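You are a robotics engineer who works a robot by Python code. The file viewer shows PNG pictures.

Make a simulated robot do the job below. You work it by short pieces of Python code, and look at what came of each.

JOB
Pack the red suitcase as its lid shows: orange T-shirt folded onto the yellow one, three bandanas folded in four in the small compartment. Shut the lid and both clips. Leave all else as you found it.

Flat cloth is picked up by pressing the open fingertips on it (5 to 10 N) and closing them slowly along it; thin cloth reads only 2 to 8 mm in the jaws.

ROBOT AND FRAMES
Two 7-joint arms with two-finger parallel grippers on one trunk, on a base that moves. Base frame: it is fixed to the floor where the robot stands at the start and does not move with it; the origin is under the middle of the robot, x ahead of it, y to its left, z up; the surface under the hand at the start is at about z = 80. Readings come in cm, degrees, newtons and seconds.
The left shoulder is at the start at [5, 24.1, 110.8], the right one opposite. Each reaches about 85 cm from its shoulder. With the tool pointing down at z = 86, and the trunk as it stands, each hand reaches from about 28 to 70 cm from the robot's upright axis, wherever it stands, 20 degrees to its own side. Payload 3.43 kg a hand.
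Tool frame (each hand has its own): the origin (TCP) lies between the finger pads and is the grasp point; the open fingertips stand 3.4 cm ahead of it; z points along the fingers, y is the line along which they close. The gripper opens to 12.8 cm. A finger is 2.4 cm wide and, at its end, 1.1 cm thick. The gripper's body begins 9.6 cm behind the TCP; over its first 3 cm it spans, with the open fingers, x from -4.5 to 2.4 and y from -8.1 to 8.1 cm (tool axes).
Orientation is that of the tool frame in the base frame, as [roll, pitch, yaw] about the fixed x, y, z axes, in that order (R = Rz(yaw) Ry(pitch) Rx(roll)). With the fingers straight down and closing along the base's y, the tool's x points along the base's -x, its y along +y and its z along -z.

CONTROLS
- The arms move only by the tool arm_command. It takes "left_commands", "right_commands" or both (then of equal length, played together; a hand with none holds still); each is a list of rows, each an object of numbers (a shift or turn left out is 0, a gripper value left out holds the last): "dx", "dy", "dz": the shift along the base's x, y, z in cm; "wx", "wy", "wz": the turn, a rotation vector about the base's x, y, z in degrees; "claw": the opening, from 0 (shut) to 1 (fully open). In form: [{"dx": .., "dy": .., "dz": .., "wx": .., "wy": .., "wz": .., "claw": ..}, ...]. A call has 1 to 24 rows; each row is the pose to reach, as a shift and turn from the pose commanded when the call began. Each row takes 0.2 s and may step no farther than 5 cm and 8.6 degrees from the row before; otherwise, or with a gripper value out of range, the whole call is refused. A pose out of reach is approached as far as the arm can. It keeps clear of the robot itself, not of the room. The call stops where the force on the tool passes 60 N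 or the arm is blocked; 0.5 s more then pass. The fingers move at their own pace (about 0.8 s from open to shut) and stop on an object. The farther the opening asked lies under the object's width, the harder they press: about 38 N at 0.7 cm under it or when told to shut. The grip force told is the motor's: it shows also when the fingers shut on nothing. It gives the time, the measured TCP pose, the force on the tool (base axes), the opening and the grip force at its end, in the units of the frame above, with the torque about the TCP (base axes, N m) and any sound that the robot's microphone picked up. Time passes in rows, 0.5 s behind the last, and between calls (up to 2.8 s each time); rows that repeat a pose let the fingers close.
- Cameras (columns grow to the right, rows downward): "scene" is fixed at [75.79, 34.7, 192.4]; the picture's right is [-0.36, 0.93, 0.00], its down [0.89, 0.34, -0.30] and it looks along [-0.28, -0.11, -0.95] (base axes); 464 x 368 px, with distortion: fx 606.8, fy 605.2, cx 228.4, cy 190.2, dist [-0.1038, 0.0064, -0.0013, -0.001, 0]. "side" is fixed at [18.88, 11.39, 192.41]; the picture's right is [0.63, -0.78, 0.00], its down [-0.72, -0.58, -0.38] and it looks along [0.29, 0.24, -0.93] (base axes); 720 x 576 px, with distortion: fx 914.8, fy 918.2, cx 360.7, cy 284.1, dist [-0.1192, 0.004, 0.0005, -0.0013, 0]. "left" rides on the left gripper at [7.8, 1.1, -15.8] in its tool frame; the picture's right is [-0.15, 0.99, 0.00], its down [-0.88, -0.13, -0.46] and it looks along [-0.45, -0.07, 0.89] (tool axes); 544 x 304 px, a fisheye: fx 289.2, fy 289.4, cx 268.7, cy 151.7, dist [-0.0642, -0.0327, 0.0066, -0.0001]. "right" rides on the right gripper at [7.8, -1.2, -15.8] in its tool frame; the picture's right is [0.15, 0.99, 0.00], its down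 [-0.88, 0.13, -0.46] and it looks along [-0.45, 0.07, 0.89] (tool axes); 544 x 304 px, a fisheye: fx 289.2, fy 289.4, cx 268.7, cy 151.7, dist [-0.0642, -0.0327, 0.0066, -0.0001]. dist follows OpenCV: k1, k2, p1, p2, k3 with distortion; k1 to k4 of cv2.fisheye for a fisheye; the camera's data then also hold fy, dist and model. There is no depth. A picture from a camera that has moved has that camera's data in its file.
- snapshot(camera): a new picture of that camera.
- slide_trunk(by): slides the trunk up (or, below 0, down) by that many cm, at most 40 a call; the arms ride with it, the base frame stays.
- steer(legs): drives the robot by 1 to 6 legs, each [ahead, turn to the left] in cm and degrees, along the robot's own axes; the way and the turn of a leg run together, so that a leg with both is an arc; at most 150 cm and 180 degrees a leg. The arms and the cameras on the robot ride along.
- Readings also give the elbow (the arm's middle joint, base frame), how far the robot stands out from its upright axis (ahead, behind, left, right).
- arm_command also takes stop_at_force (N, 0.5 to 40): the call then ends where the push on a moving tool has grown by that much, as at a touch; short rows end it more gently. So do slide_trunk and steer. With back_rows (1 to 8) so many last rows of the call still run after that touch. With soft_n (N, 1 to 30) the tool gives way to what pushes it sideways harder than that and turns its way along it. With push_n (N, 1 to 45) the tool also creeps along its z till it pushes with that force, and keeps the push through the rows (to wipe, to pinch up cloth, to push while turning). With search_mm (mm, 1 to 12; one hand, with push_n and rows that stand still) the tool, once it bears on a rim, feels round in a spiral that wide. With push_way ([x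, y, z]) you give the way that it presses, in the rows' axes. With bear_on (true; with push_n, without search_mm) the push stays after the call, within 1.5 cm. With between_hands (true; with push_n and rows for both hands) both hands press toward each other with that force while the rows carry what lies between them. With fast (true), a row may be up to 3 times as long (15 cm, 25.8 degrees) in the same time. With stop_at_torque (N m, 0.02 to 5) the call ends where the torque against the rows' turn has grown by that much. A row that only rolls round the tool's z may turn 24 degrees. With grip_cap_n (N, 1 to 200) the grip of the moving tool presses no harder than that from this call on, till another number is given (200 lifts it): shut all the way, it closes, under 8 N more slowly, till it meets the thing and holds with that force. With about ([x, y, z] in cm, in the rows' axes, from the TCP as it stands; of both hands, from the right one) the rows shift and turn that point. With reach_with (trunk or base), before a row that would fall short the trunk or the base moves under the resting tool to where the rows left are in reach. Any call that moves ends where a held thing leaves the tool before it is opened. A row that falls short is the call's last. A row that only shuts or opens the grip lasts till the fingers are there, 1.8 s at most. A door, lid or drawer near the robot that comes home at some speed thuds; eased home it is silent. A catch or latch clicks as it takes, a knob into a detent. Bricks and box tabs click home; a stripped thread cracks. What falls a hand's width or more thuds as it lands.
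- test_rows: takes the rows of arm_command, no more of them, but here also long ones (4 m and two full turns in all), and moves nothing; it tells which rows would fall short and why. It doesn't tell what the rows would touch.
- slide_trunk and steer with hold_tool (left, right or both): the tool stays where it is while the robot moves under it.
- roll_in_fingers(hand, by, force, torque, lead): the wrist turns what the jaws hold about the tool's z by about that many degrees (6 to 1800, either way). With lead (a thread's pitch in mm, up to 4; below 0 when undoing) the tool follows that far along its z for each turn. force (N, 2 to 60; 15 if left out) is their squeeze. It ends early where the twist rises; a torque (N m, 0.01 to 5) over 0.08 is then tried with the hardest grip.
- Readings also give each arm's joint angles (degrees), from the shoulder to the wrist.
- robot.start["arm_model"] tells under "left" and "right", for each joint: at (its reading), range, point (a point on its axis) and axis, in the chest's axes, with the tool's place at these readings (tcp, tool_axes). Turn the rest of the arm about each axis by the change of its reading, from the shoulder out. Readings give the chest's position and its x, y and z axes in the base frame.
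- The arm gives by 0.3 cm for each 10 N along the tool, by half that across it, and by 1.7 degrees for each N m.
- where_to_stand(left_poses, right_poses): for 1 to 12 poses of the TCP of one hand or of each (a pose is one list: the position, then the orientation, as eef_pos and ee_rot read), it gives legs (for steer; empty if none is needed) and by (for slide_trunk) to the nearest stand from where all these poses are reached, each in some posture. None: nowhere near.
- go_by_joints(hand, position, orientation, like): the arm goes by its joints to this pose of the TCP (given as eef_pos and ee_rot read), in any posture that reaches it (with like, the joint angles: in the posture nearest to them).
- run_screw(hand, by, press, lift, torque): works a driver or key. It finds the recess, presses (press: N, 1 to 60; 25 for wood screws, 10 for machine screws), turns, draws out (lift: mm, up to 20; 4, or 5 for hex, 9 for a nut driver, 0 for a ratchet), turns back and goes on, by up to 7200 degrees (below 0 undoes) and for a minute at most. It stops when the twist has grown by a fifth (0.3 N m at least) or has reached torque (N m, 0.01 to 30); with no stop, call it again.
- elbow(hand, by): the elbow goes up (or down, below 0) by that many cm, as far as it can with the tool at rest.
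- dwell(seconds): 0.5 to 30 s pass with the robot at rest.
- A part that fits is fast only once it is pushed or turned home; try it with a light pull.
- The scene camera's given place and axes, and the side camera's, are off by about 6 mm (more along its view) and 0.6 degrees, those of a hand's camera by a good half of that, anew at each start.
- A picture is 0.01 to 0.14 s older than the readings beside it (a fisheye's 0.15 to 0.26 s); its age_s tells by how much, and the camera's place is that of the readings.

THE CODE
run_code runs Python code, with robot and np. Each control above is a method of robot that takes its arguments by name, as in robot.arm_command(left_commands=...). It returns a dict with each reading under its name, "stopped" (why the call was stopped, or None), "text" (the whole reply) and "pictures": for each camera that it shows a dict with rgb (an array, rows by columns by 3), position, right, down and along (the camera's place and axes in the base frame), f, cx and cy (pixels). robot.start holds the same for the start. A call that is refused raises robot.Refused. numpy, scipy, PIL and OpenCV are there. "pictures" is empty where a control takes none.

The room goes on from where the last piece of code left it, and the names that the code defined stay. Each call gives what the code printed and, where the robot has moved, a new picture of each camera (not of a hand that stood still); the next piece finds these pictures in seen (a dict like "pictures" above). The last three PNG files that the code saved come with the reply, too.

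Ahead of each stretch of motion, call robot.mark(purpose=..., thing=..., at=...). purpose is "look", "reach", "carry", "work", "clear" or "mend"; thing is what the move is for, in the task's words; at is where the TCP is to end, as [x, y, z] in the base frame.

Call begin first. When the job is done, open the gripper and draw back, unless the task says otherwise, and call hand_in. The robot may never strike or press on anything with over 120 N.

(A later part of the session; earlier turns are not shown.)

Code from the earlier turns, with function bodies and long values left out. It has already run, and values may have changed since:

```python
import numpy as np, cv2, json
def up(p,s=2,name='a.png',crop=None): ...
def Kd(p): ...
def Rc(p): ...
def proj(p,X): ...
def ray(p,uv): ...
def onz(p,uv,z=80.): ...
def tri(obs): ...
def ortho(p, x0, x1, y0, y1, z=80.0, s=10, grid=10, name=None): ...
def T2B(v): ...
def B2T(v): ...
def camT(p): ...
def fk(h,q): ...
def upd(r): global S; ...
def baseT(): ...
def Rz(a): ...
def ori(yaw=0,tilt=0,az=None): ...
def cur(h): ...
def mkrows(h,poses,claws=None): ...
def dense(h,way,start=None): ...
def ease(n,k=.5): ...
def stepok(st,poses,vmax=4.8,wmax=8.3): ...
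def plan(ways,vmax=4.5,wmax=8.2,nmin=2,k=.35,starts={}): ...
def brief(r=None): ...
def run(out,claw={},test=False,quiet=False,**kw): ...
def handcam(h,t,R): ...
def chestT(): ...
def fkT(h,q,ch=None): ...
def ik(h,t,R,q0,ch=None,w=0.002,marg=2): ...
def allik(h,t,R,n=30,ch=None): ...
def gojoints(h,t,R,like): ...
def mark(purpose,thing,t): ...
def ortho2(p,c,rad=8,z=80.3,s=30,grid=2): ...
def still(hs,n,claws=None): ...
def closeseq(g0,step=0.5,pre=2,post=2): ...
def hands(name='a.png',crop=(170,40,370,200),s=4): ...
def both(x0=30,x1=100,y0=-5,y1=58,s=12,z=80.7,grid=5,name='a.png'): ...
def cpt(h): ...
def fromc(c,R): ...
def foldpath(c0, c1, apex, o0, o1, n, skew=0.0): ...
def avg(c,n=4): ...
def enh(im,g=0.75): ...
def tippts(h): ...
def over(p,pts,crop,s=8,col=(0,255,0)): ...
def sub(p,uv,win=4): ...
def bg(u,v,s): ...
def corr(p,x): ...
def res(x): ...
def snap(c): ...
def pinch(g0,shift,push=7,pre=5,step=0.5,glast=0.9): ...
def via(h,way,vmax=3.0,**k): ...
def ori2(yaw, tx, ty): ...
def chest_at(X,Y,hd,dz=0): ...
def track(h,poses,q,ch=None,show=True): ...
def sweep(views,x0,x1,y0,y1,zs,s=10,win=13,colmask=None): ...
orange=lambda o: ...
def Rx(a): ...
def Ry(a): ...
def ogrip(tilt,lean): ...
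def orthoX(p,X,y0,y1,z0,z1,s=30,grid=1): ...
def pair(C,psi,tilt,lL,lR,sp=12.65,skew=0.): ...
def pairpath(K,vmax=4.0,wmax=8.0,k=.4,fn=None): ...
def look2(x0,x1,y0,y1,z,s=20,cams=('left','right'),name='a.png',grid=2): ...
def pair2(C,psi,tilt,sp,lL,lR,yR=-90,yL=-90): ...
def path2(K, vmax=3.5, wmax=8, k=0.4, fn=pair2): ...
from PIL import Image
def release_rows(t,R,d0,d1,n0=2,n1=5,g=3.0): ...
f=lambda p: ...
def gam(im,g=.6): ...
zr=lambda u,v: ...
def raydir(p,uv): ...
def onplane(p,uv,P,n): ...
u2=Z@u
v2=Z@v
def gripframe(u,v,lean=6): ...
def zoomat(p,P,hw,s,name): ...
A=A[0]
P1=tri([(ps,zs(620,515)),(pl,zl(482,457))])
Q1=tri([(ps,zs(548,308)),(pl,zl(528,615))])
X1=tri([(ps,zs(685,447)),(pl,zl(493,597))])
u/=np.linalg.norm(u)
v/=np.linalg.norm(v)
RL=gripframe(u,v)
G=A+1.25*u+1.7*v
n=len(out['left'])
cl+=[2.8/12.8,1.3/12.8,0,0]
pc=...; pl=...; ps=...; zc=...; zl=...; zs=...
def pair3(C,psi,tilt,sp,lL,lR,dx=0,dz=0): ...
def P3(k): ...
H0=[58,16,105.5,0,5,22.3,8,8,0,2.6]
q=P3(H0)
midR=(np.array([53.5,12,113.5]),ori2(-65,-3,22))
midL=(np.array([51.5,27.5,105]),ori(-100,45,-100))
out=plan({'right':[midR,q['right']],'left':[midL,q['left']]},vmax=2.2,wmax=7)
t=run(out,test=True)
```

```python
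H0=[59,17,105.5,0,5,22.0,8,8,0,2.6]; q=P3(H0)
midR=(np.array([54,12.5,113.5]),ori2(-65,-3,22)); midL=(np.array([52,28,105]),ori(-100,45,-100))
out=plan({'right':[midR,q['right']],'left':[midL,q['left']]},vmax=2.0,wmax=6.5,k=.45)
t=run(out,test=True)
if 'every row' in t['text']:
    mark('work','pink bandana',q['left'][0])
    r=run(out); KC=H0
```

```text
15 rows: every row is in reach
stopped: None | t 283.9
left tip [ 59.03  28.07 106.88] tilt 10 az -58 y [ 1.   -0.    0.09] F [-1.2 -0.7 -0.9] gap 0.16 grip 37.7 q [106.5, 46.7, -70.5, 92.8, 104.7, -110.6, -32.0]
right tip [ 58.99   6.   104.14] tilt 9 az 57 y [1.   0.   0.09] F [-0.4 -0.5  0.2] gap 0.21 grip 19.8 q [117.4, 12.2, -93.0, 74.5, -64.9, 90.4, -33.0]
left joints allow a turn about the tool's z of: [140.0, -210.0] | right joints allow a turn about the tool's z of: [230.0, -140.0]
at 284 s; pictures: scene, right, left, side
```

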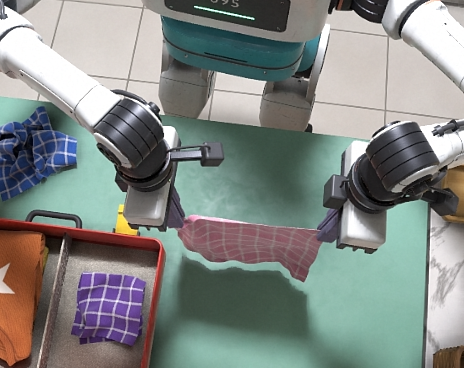

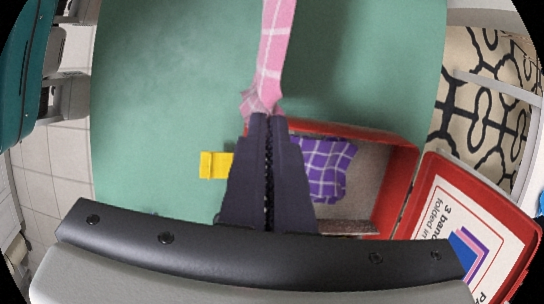

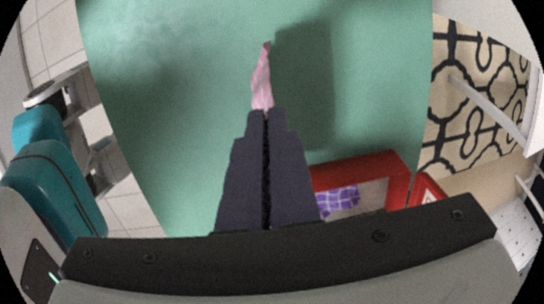

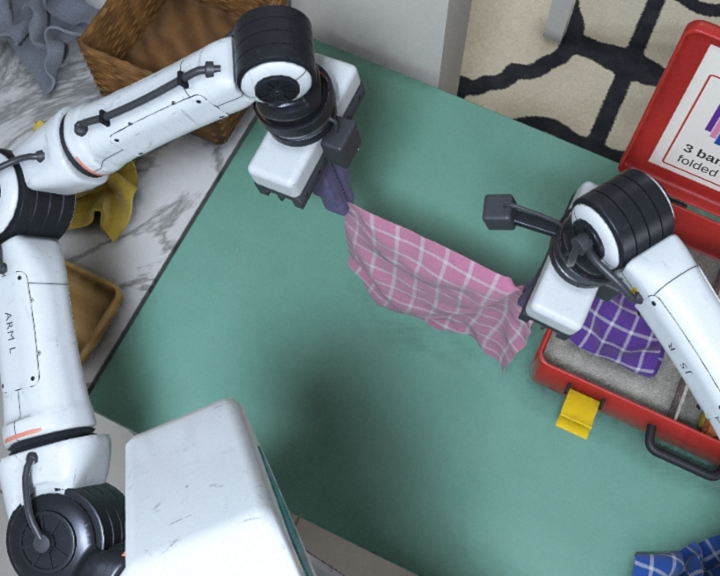

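```python
ps=avg('side',2); pc=avg('scene',2)
zs=zoomat(ps,[59,17,94],130,4,'a.png'); zc=zoomat(pc,[59,17,94],100,5,'b.png')
hands('c.png',crop=(120,20,420,260),s=3)
```

```text
at 286 s; pictures: a.png, b.png, c.png
```

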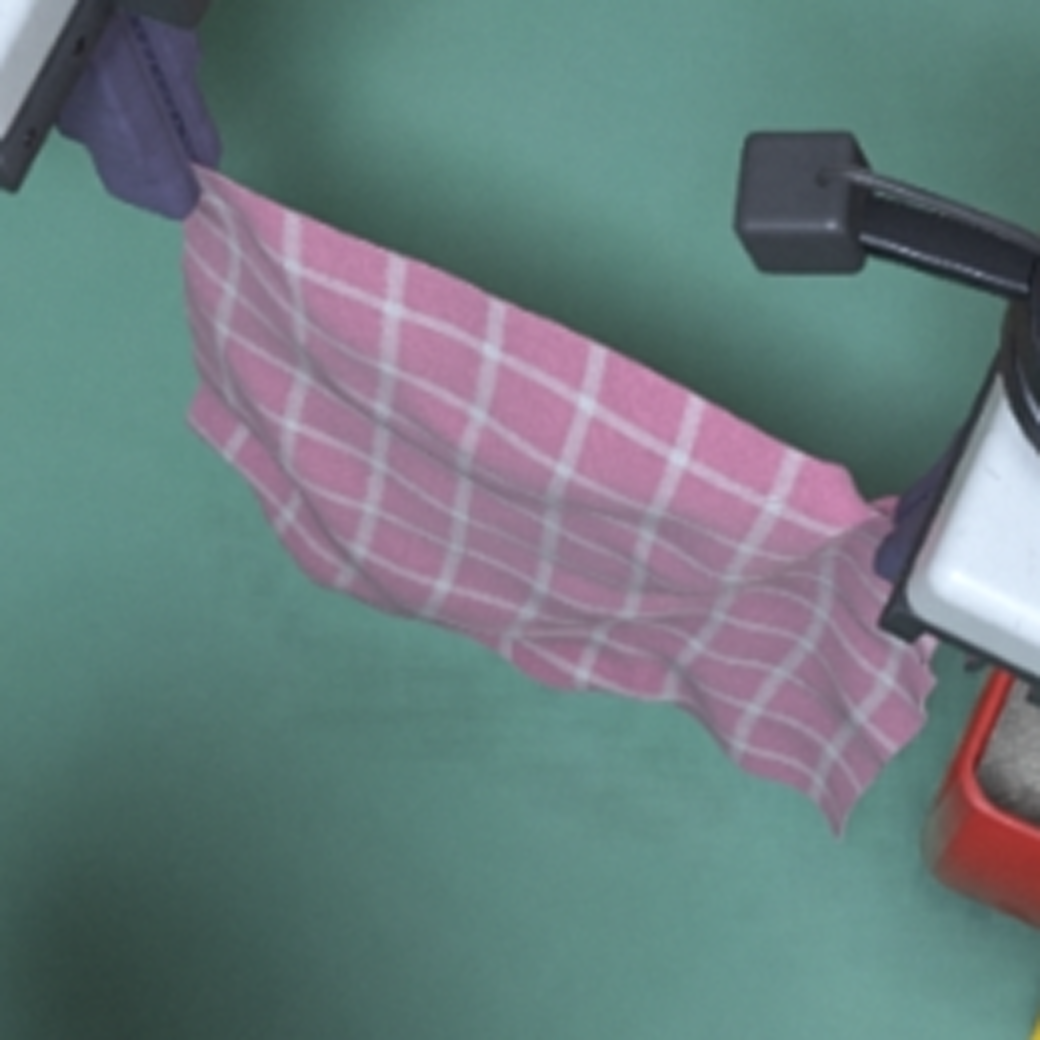

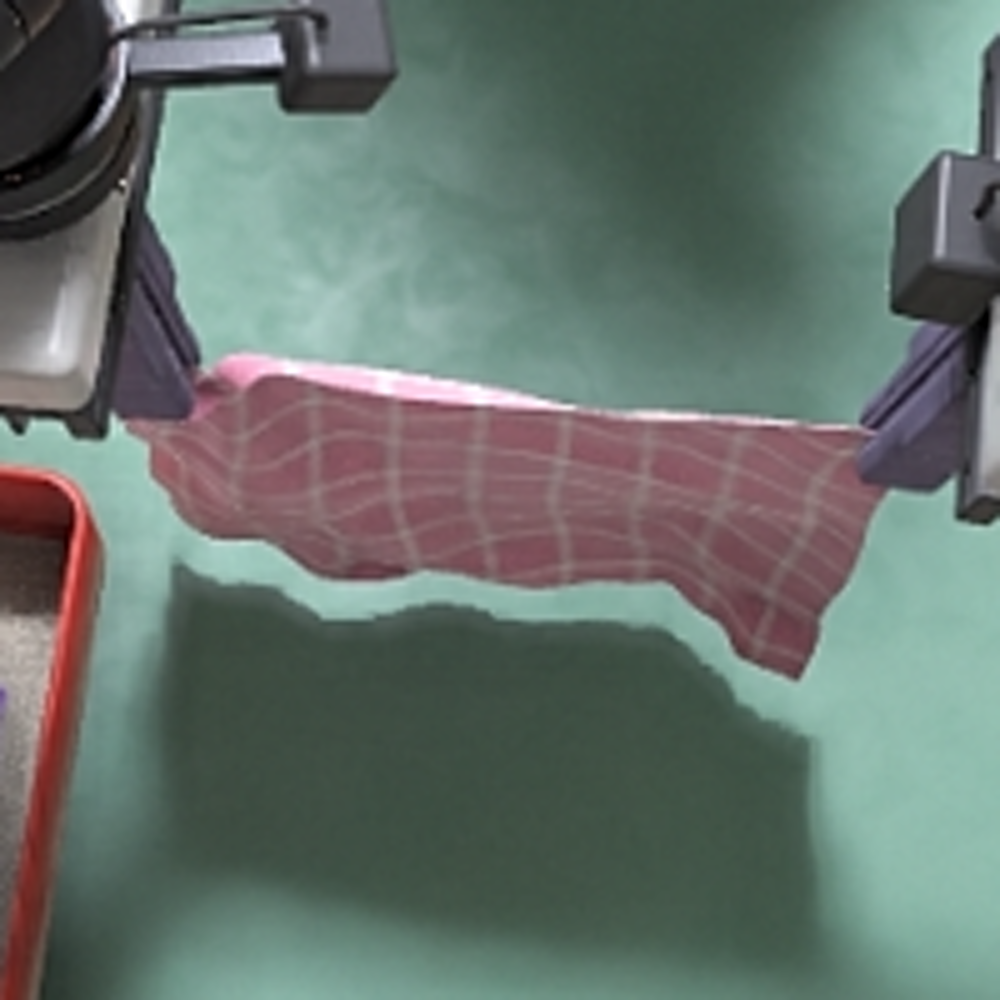

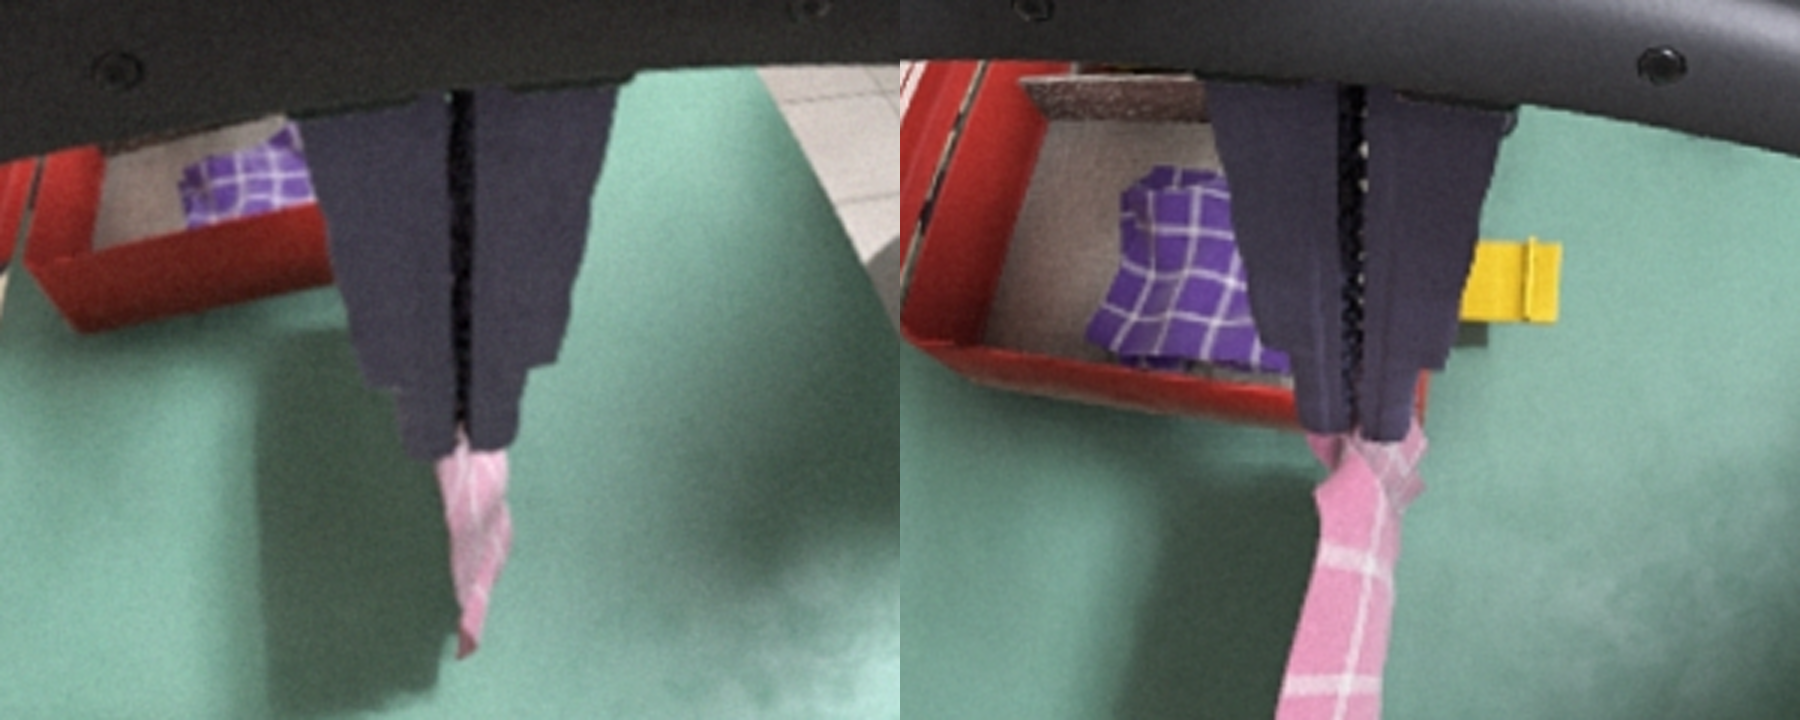

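```python
for uv in [(200,170),(292,215),(398,258),(497,302),(598,348),(697,397),(795,452),(842,466)]:
    print(onplane(ps,zs(*uv),np.array([59.2,0,0]),np.array([1.,0,0])).round(2))
print('BL',tri([(ps,zs(188,420)),(pc,zc(800,680))]))
print('BR',[onz(ps,zs(838,838),z).round(1) for z in (81,82,83)])
print('kink',tri([(ps,zs(842,466)),(pc,zc(268,375))]))
```

```text
[ 59.2   27.17 107.2 ]
[ 59.2   24.52 106.89]
[ 59.2   21.49 107.06]
[ 59.2   18.68 106.99]
[ 59.2   15.84 106.86]
[ 59.2   13.03 106.52]
[ 59.2   10.21 105.81]
[ 59.2    8.96 106.19]
BL (array([61.77995467, 28.8584739 , 83.18412801]), [0.37, 0.37])
BR [array([58.6,  4.8, 81. ]), array([58.2,  4.8, 82. ]), array([57.9,  4.8, 83. ])]
kink (array([ 59.0352497 ,   9.30179313, 106.42788936]), [0.36, 0.36])
at 286 s; pictures: none, as the robot has not moved
```

```python
def path3(K,**kw): return path2(K,fn=lambda C,*a:pair3(C,*a),**kw)
K=[KC,[57.8,17.4,103.4,0,5,23.1,8,8,0,2.6],[54,17.3,101.4,0,3,23.4,8,8,0,2.6],[47,17.2,96,0,-3,23.4,8,7,-.3,2.6],[39.7,17.1,90.8,0,-8,23.4,8,6,-.6,2.6]]
out=path3(K,vmax=1.8)
t=run(out,test=True)
if 'every row' in t['text']:
    mark('work','pink bandana',P3(K[-1])['left'][0])
    r=run(out); KC=K[-1]
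    a,b=both(32,64,-2,36,s=19,z=80.3,grid=2)
```

```text
17 rows: every row is in reach
stopped: None | t 289.9
left tip [39.33 28.71 92.04] tilt 11 az -134 y [ 0.99  0.   -0.14] F [ 0.3 -2.8  0.8] gap 0.16 grip 37.4 q [95.7, 68.7, -77.5, 136.5, 114.2, -94.5, -12.4]
right tip [40.01  5.44 89.56] tilt 10 az 141 y [ 0.99  0.   -0.14] F [1.3 2.4 0.3] gap 0.21 grip 19.6 q [109.2, 22.6, -98.8, 116.1, -65.6, 75.8, -6.6]
left joints allow a turn about the tool's z of: [160.0, -190.0] | right joints allow a turn about the tool's z of: [240.0, -170.0]
at 290 s; pictures: scene, right, left, side, a.png
```

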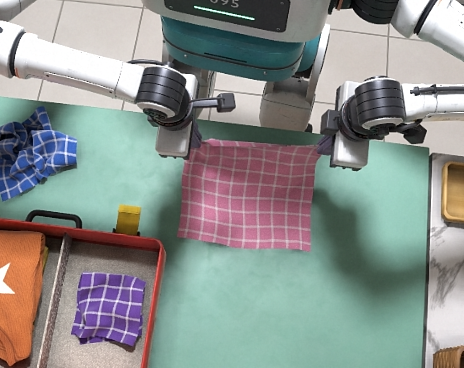

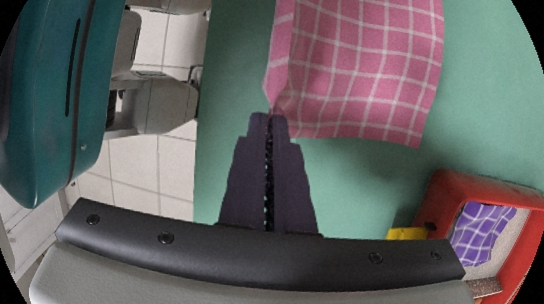

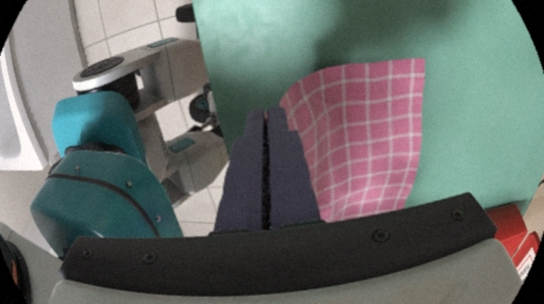

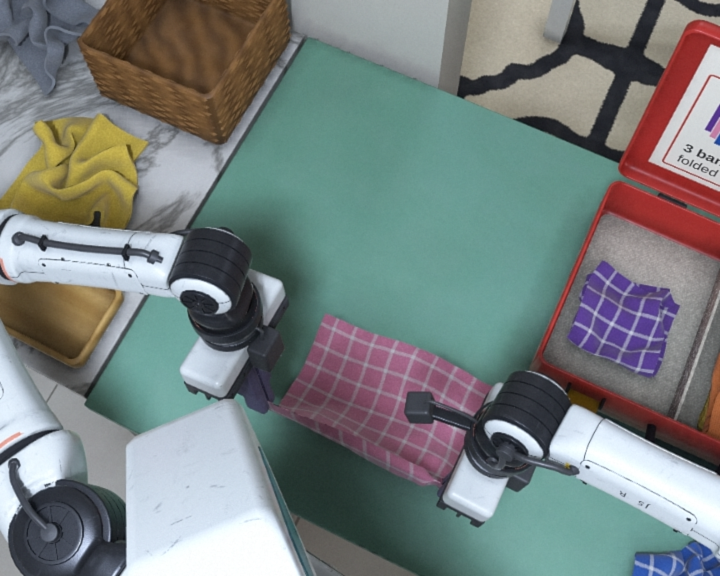

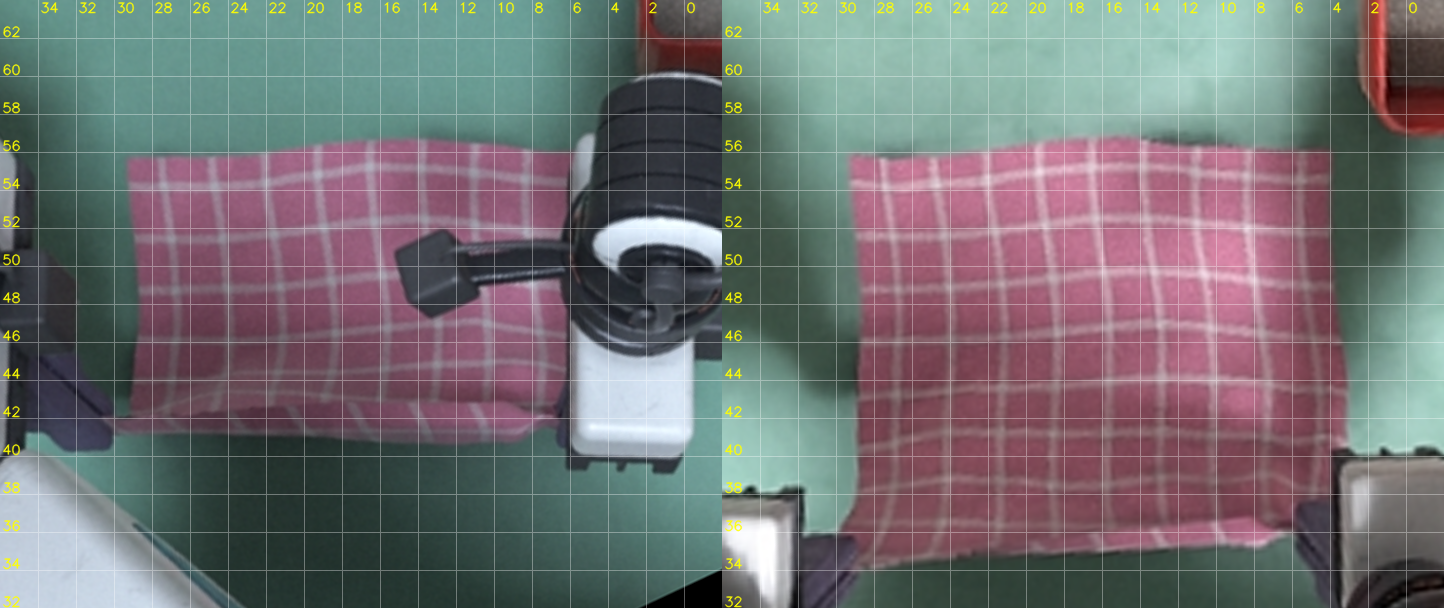

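```python
def pair4(L,Rr,tL,tR,lL,lR):
    return {'left':(np.array(L,float),Ry(-tL)@ori(-90,lL,-90)),'right':(np.array(Rr,float),Ry(-tR)@ori(-90,lR,90))}
f4=lambda C,*a:pair4(C,a[:3],*a[3:])
tl,_=cur('left'); tr,_=cur('right')
K=[[*tl,*tr,-8,-8,8,6],[44.5,28.6,90.9,44.5,5.4,88.4,-9,-5,8,6],[49.5,28.5,88.5,48.3,5.4,86.6,-13,-2,7,5],[52.8,28.5,84.6,50.9,5.4,83.7,-18,0,6,4],[54.0,28.5,81.7,51.9,5.4,81.5,-22,0,5,3]]
out=path2(K,vmax=1.7,fn=f4)
t=run(out,test=True)
if 'every row' in t['text']:
    mark('work','pink bandana',K[-1][:3])
    r=run(out); KC=K[-1]
    a,b=both(38,62,0,34,s=21,z=80.7,grid=2)
    hands('c.png',crop=(150,20,390,200),s=4)
```

```text
15 rows: every row is in reach
stopped: None | t 293.5
left tip [54.07 28.53 81.67] tilt 22 az -167 y [ 0.93 -0.   -0.37] F [ 0.  -1.1  0.4] gap 0.16 grip 37.6 q [83.3, 45.7, -87.6, 88.4, 105.2, -97.9, -39.1]
right tip [51.9   5.4  81.48] tilt 3 az 92 y [ 1.  0. -0.] F [-1.3 -1.1  1. ] gap 0.21 grip 19.8 q [101.3, 14.6, -107.4, 97.2, -79.6, 71.8, -16.9]
left joints allow a turn about the tool's z of: [130.0, -230.0] | right joints allow a turn about the tool's z of: [210.0, -150.0]
at 293 s; pictures: scene, right, left, side, a.png, c.png
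```

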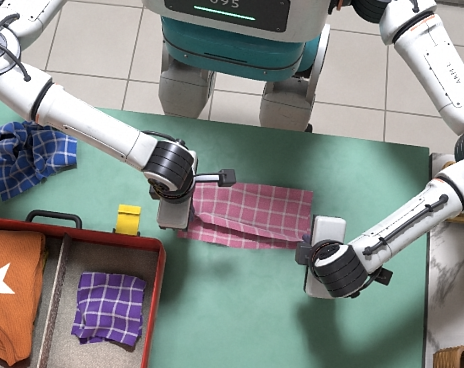

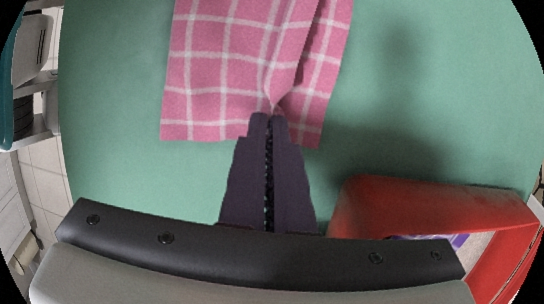

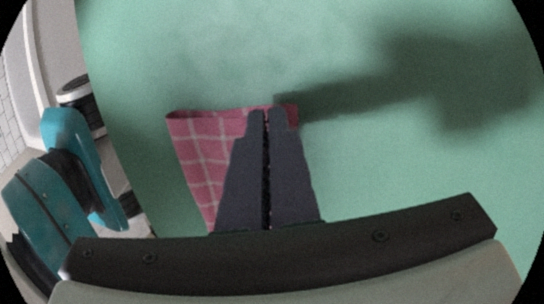

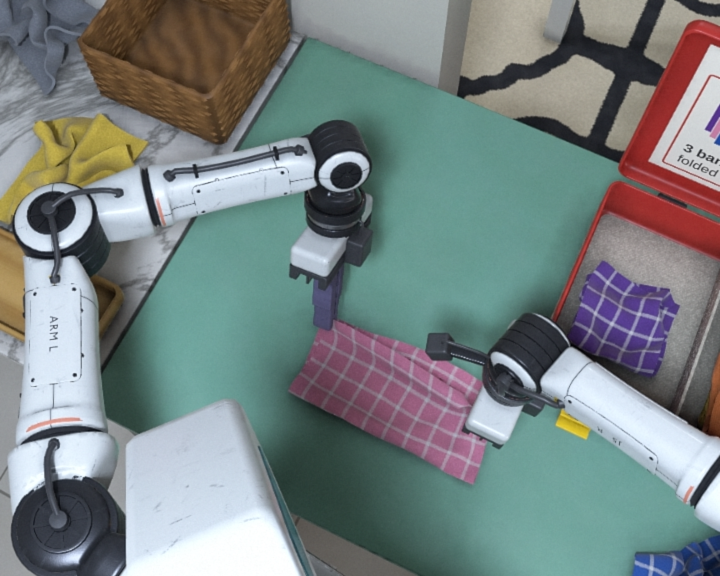

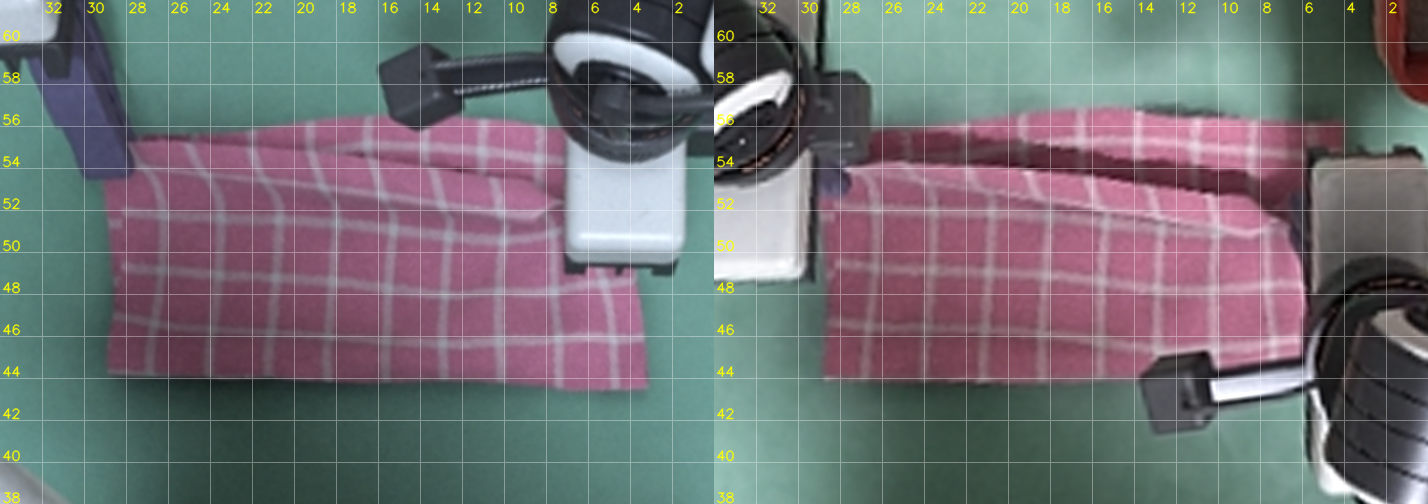

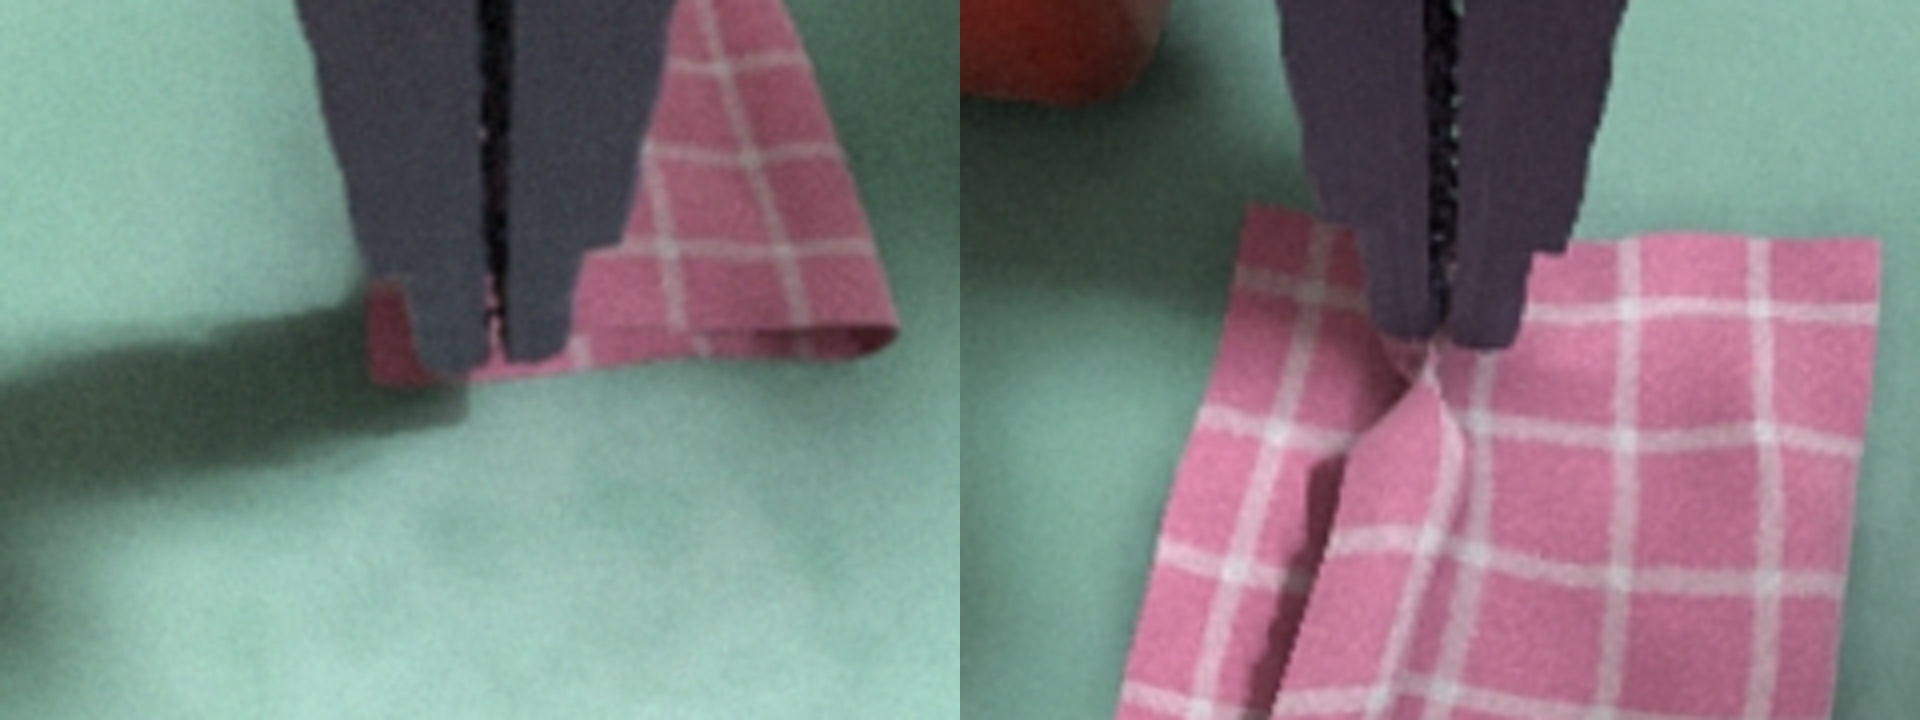

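```python
tl,Rl=cur('left'); tr,Rr=cur('right'); Rg=ori(-90,0)
b0=np.array([51.95,5.35,80.25])
wr=[(tr+[0,0,-.6],Rr),(b0+[0,0,.15],Rg),(b0,Rg)]; cr=[0,0,0]
gs=[1.2,1.7,2.2,2.7,3.2,3.4,3.4,3.4]; sh=[0.0,0.3,0.6,0.85,1.1,1.35,1.55,1.6]
for g,s_ in zip(gs,sh): wr.append((b0+[s_,0,0],Rg)); cr.append(g/12.8)
l0=np.array([53.9,28.6,81.0])
wl=[(tl*.5+l0*.5,Rl)]+[(l0,Rl)]*10; cl=[0]*7+[1.4/12.8,2.2/12.8,2.6/12.8,2.6/12.8]
o2=plan({'right':[(wr[-1][0]+[0,0,3],ori(-95,0)),(np.array([50,16,86.5]),ori(-178,0))],'left':[(l0-3.5*Rl[:,2],Rl),(np.array([54,37,95.]),ori(-90,12,-90))]},starts={'right':wr[-1],'left':wl[-1]},vmax=2.5)
n=len(o2['left']); out={'right':wr+o2['right'],'left':wl+o2['left']}
t=run(out,test=True)
if 'every row' in t['text']:
    mark('clear','pink bandana',[50,16,86.5])
    r=run(out,claw={'right':cr+[3.4/12.8]*3+list(np.linspace(3.4,6.5,n-3)/12.8),'left':cl+[2.6/12.8]*n})
    pr=avg('right',4); ps=avg('side',4); pc=avg('scene',4)
    Image.fromarray(gam(cv2.resize(pr['rgb'][0:230,110:450],None,fx=4,fy=4,interpolation=cv2.INTER_CUBIC),1)).save('a.png')
    Image.fromarray(enh(np.vstack([ortho(p,40,60,0,34,z=80.5,s=26,grid=2) for p in (ps,pr)]))).save('b.png')
```

```text
28 rows: every row is in reach
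stopped: None | t 300.4
left tip [54.02 37.01 95.03] tilt 12 az -90 y [ 1. -0.  0.] F [-0.3 -1.5 -0.2] gap 2.65 grip 0.2 q [94.9, 71.8, -75.7, 109.0, 106.5, -98.7, -43.1]
right tip [49.94 15.97 86.41] tilt 0 az 92 y [ 0.03 -1.   -0.  ] F [ 0.6 -1.7 -1.1] gap 6.51 grip 0.0 q [111.0, -6.1, -107.7, 84.2, -66.2, 73.5, 75.3]
left joints allow a turn about the tool's z of: [130.0, -210.0] | right joints allow a turn about the tool's z of: [100.0, -250.0]
at 300 s; pictures: scene, right, left, side, a.png, b.png
```

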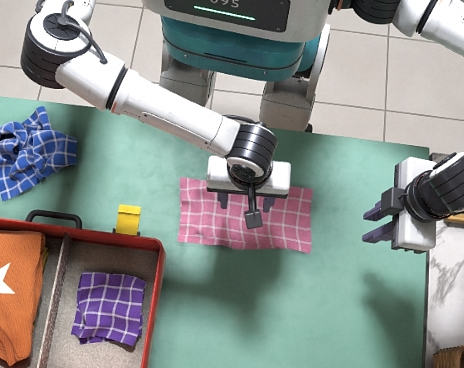

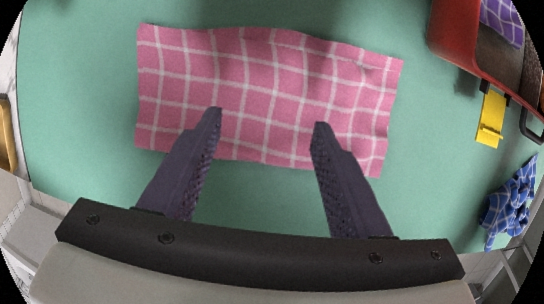

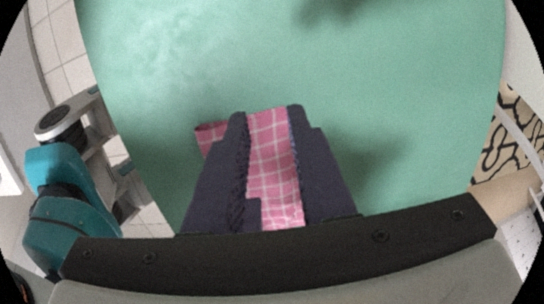

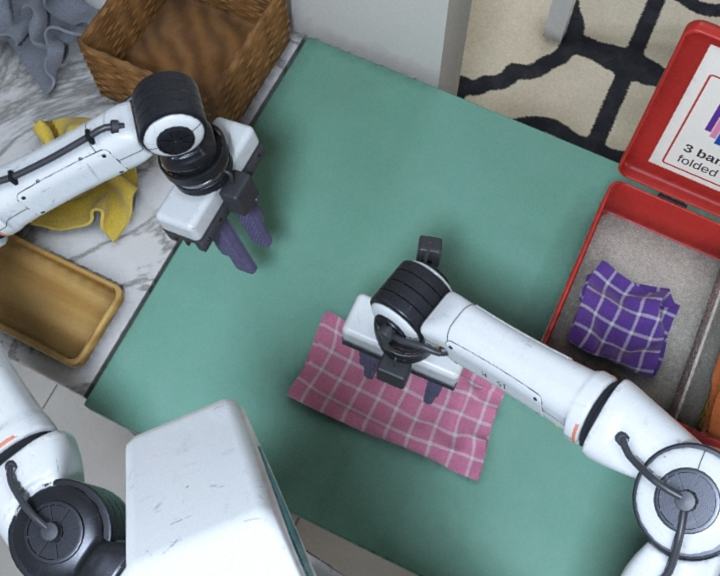

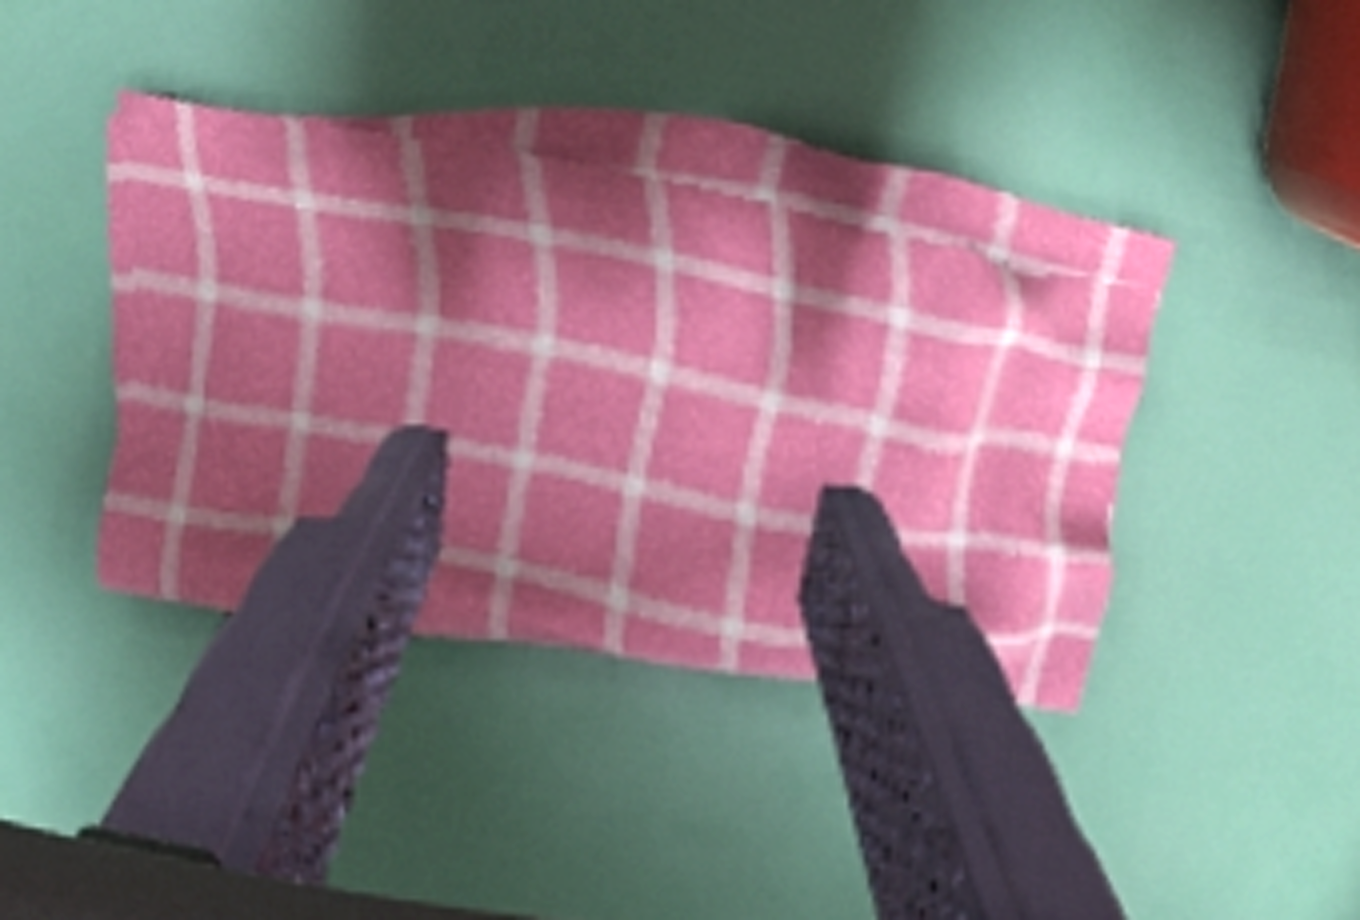

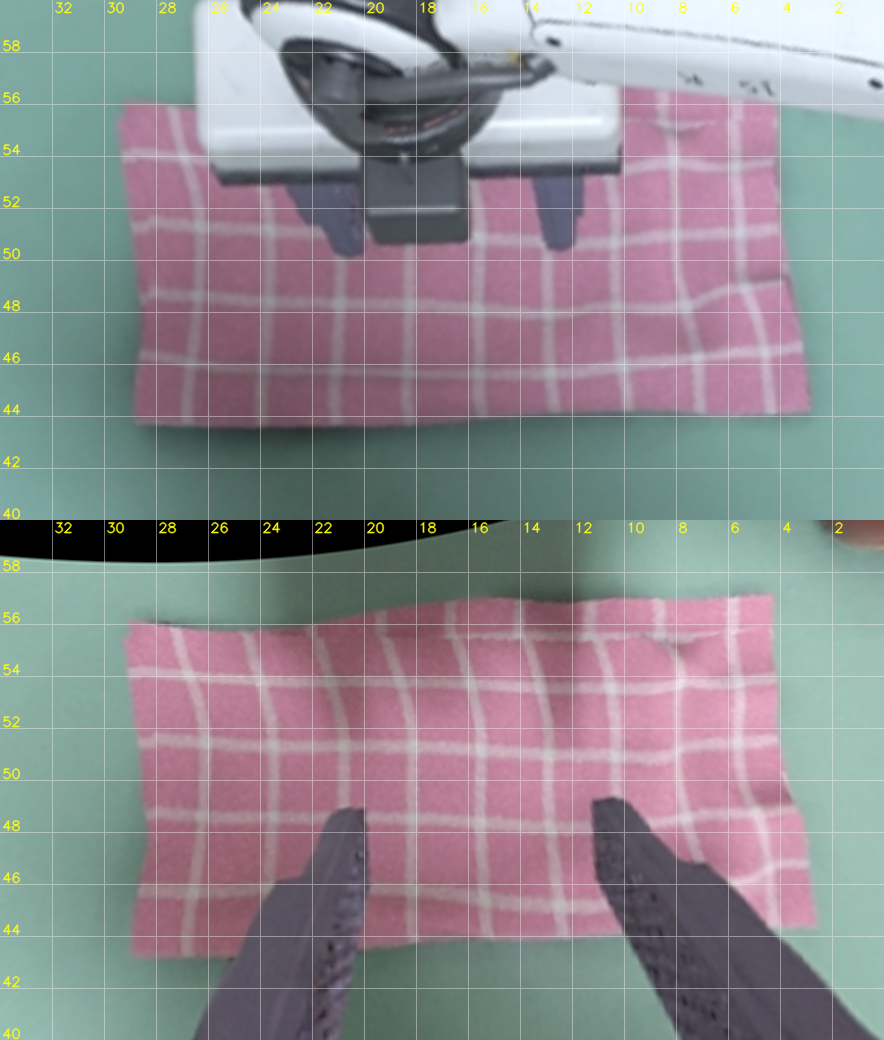

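```python
tg=np.array([50.1,16.1,80.7]); Rg=ori(-179,0)
mark('reach','pink bandana',tg)
out=plan({'right':[(tg+[0,0,2.5],Rg),(tg,Rg)]},vmax=2.0)
r=run(out,claw={'right':6.5/12.8},quiet=True)
mark('work','pink bandana',tg+[0,0,-.5])
r=pinch({'right':6.5},{},push=7,pre=4,step=0.5)
pr=avg('right',4); ps=avg('side',4); pc=avg('scene',4)
Image.fromarray(gam(cv2.resize(pr['rgb'][0:230,110:450],None,fx=4,fy=4,interpolation=cv2.INTER_CUBIC),1)).save('a.png')
Image.fromarray(enh(np.vstack([ortho(p,40,60,0,34,z=80.5,s=26,grid=2) for p in (ps,pc)]))).save('b.png')
```

```text
stopped: None | t 306.0
left tip [54.   36.99 95.03] tilt 12 az -90 y [ 1.  0. -0.] F [-0.7 -1.  -0.8] gap 2.65 grip 0.0 q [94.8, 71.8, -75.8, 109.1, 106.4, -98.6, -43.1]
right tip [50.18 16.15 80.2 ] tilt 0 az 38 y [ 0.01 -1.   -0.01] F [-0.2 -2.1  6.7] gap 0.28 grip 28.8 q [105.9, -8.4, -113.9, 83.8, -70.3, 66.4, 77.8]
right joints allow a turn about the tool's z of: [100.0, -250.0]
at 306 s; pictures: scene, right, side, a.png, b.png
```

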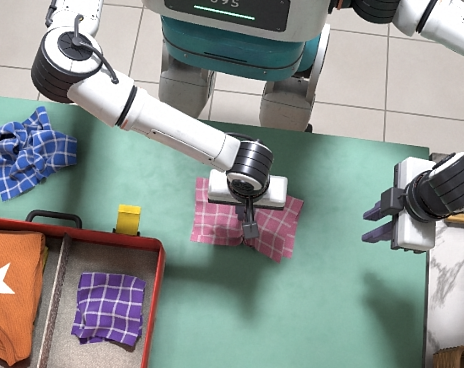

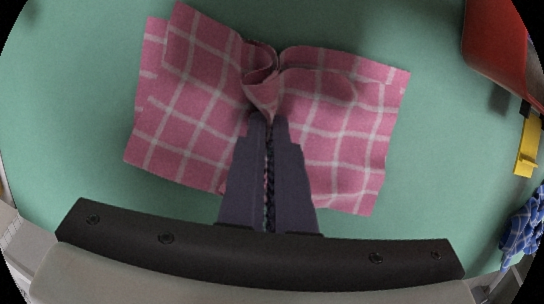

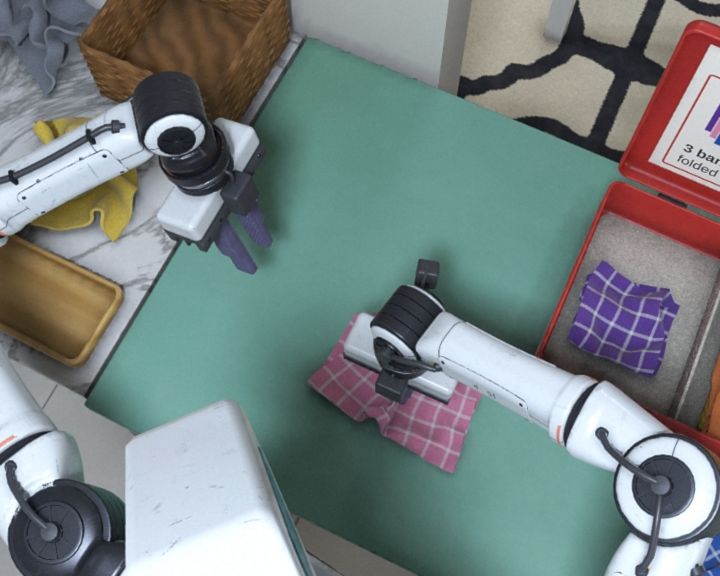

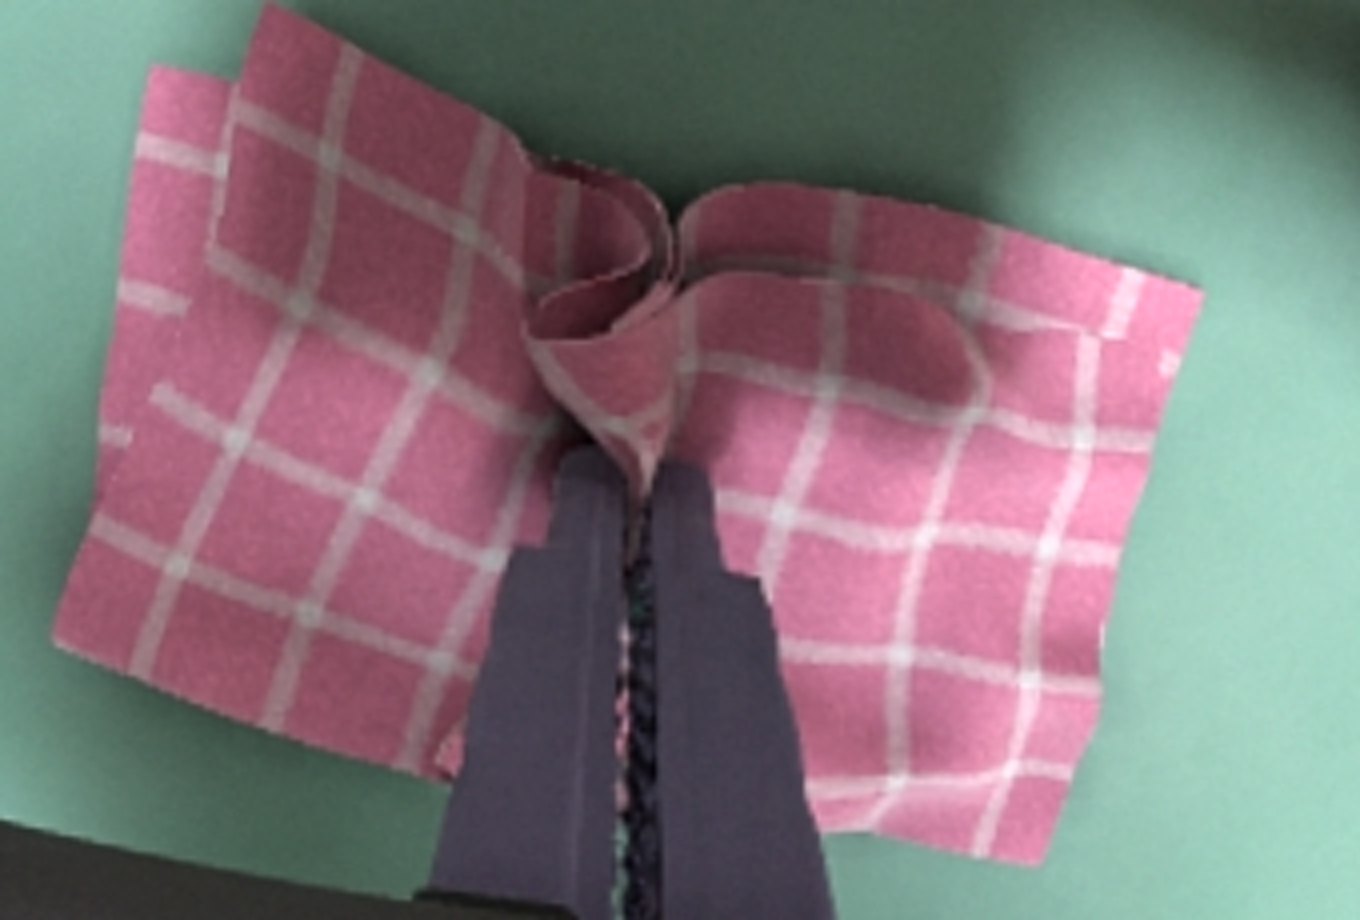

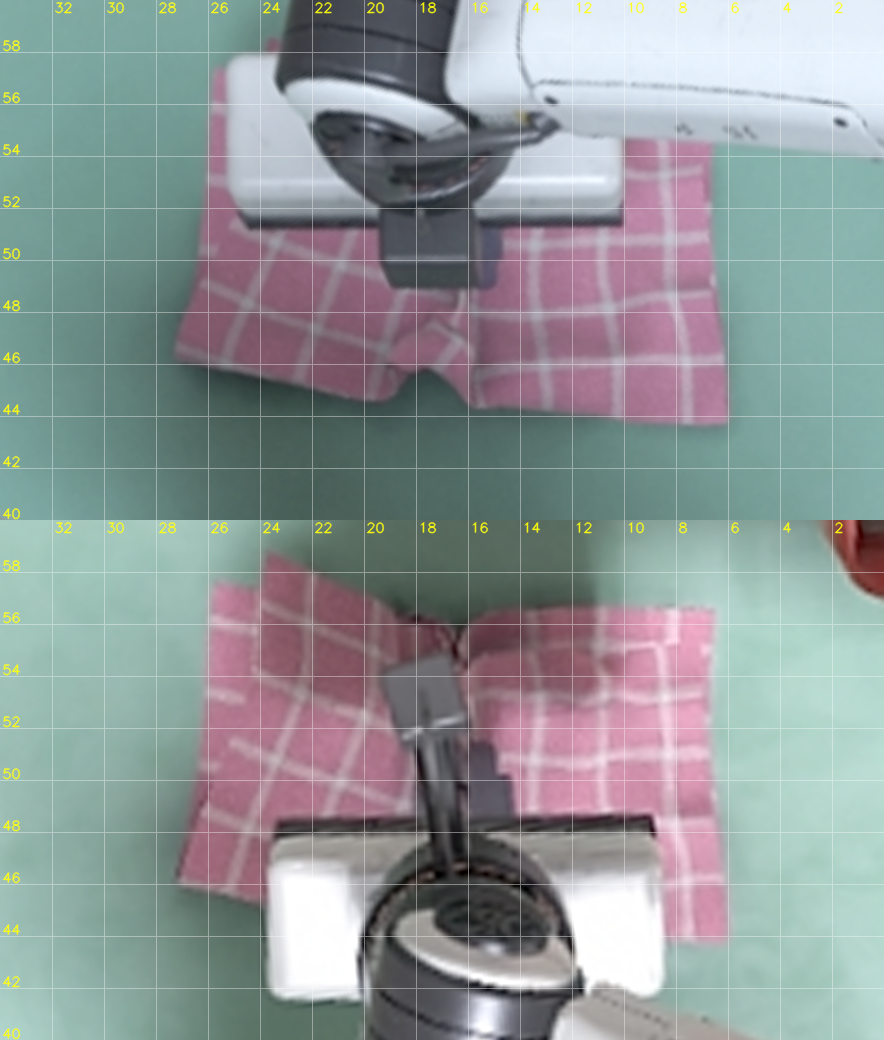

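```python
t0,R0r=cur('right')
tg=np.array([77.5,-6.3,95.8])
out=plan({'right':[(t0+[0,-.2,5],ori2(-179,0,2)),(t0+[.5,-1,12.5],ori2(-170,3,4)),([55,10,100],ori2(-125,14,4)),([62,2,102],ori2(-97,22,1)),([71,-5.3,101],ori2(-90,31,0)),([76,-6.3,98.3],ori2(-90,37,0)),(tg,ori2(-90,40,0))]},vmax=2.6,wmax=7.5,k=.3)
t=run(out,test=True)
if 'every row' in t['text']:
    mark('carry','pink bandana',tg)
    r=run(out)
```

```text
32 rows: every row is in reach
stopped: None | t 313.6
left tip [54.02 37.   95.01] tilt 12 az -90 y [ 1.  0. -0.] F [-0.3  0.1 -0.4] gap 2.65 grip 0.1 q [95.0, 71.7, -75.7, 108.9, 106.5, -98.8, -43.1]
right tip [77.5  -6.3  95.78] tilt 40 az 0 y [ 0.77 -0.01  0.64] F [ 0.3  0.1 -0.1] gap 0.28 grip 29.1 q [108.6, 23.6, -107.2, 82.4, -105.9, 59.2, -29.3]
right joints allow a turn about the tool's z of: [210.0, -140.0]
at 314 s; pictures: scene, right, side
```

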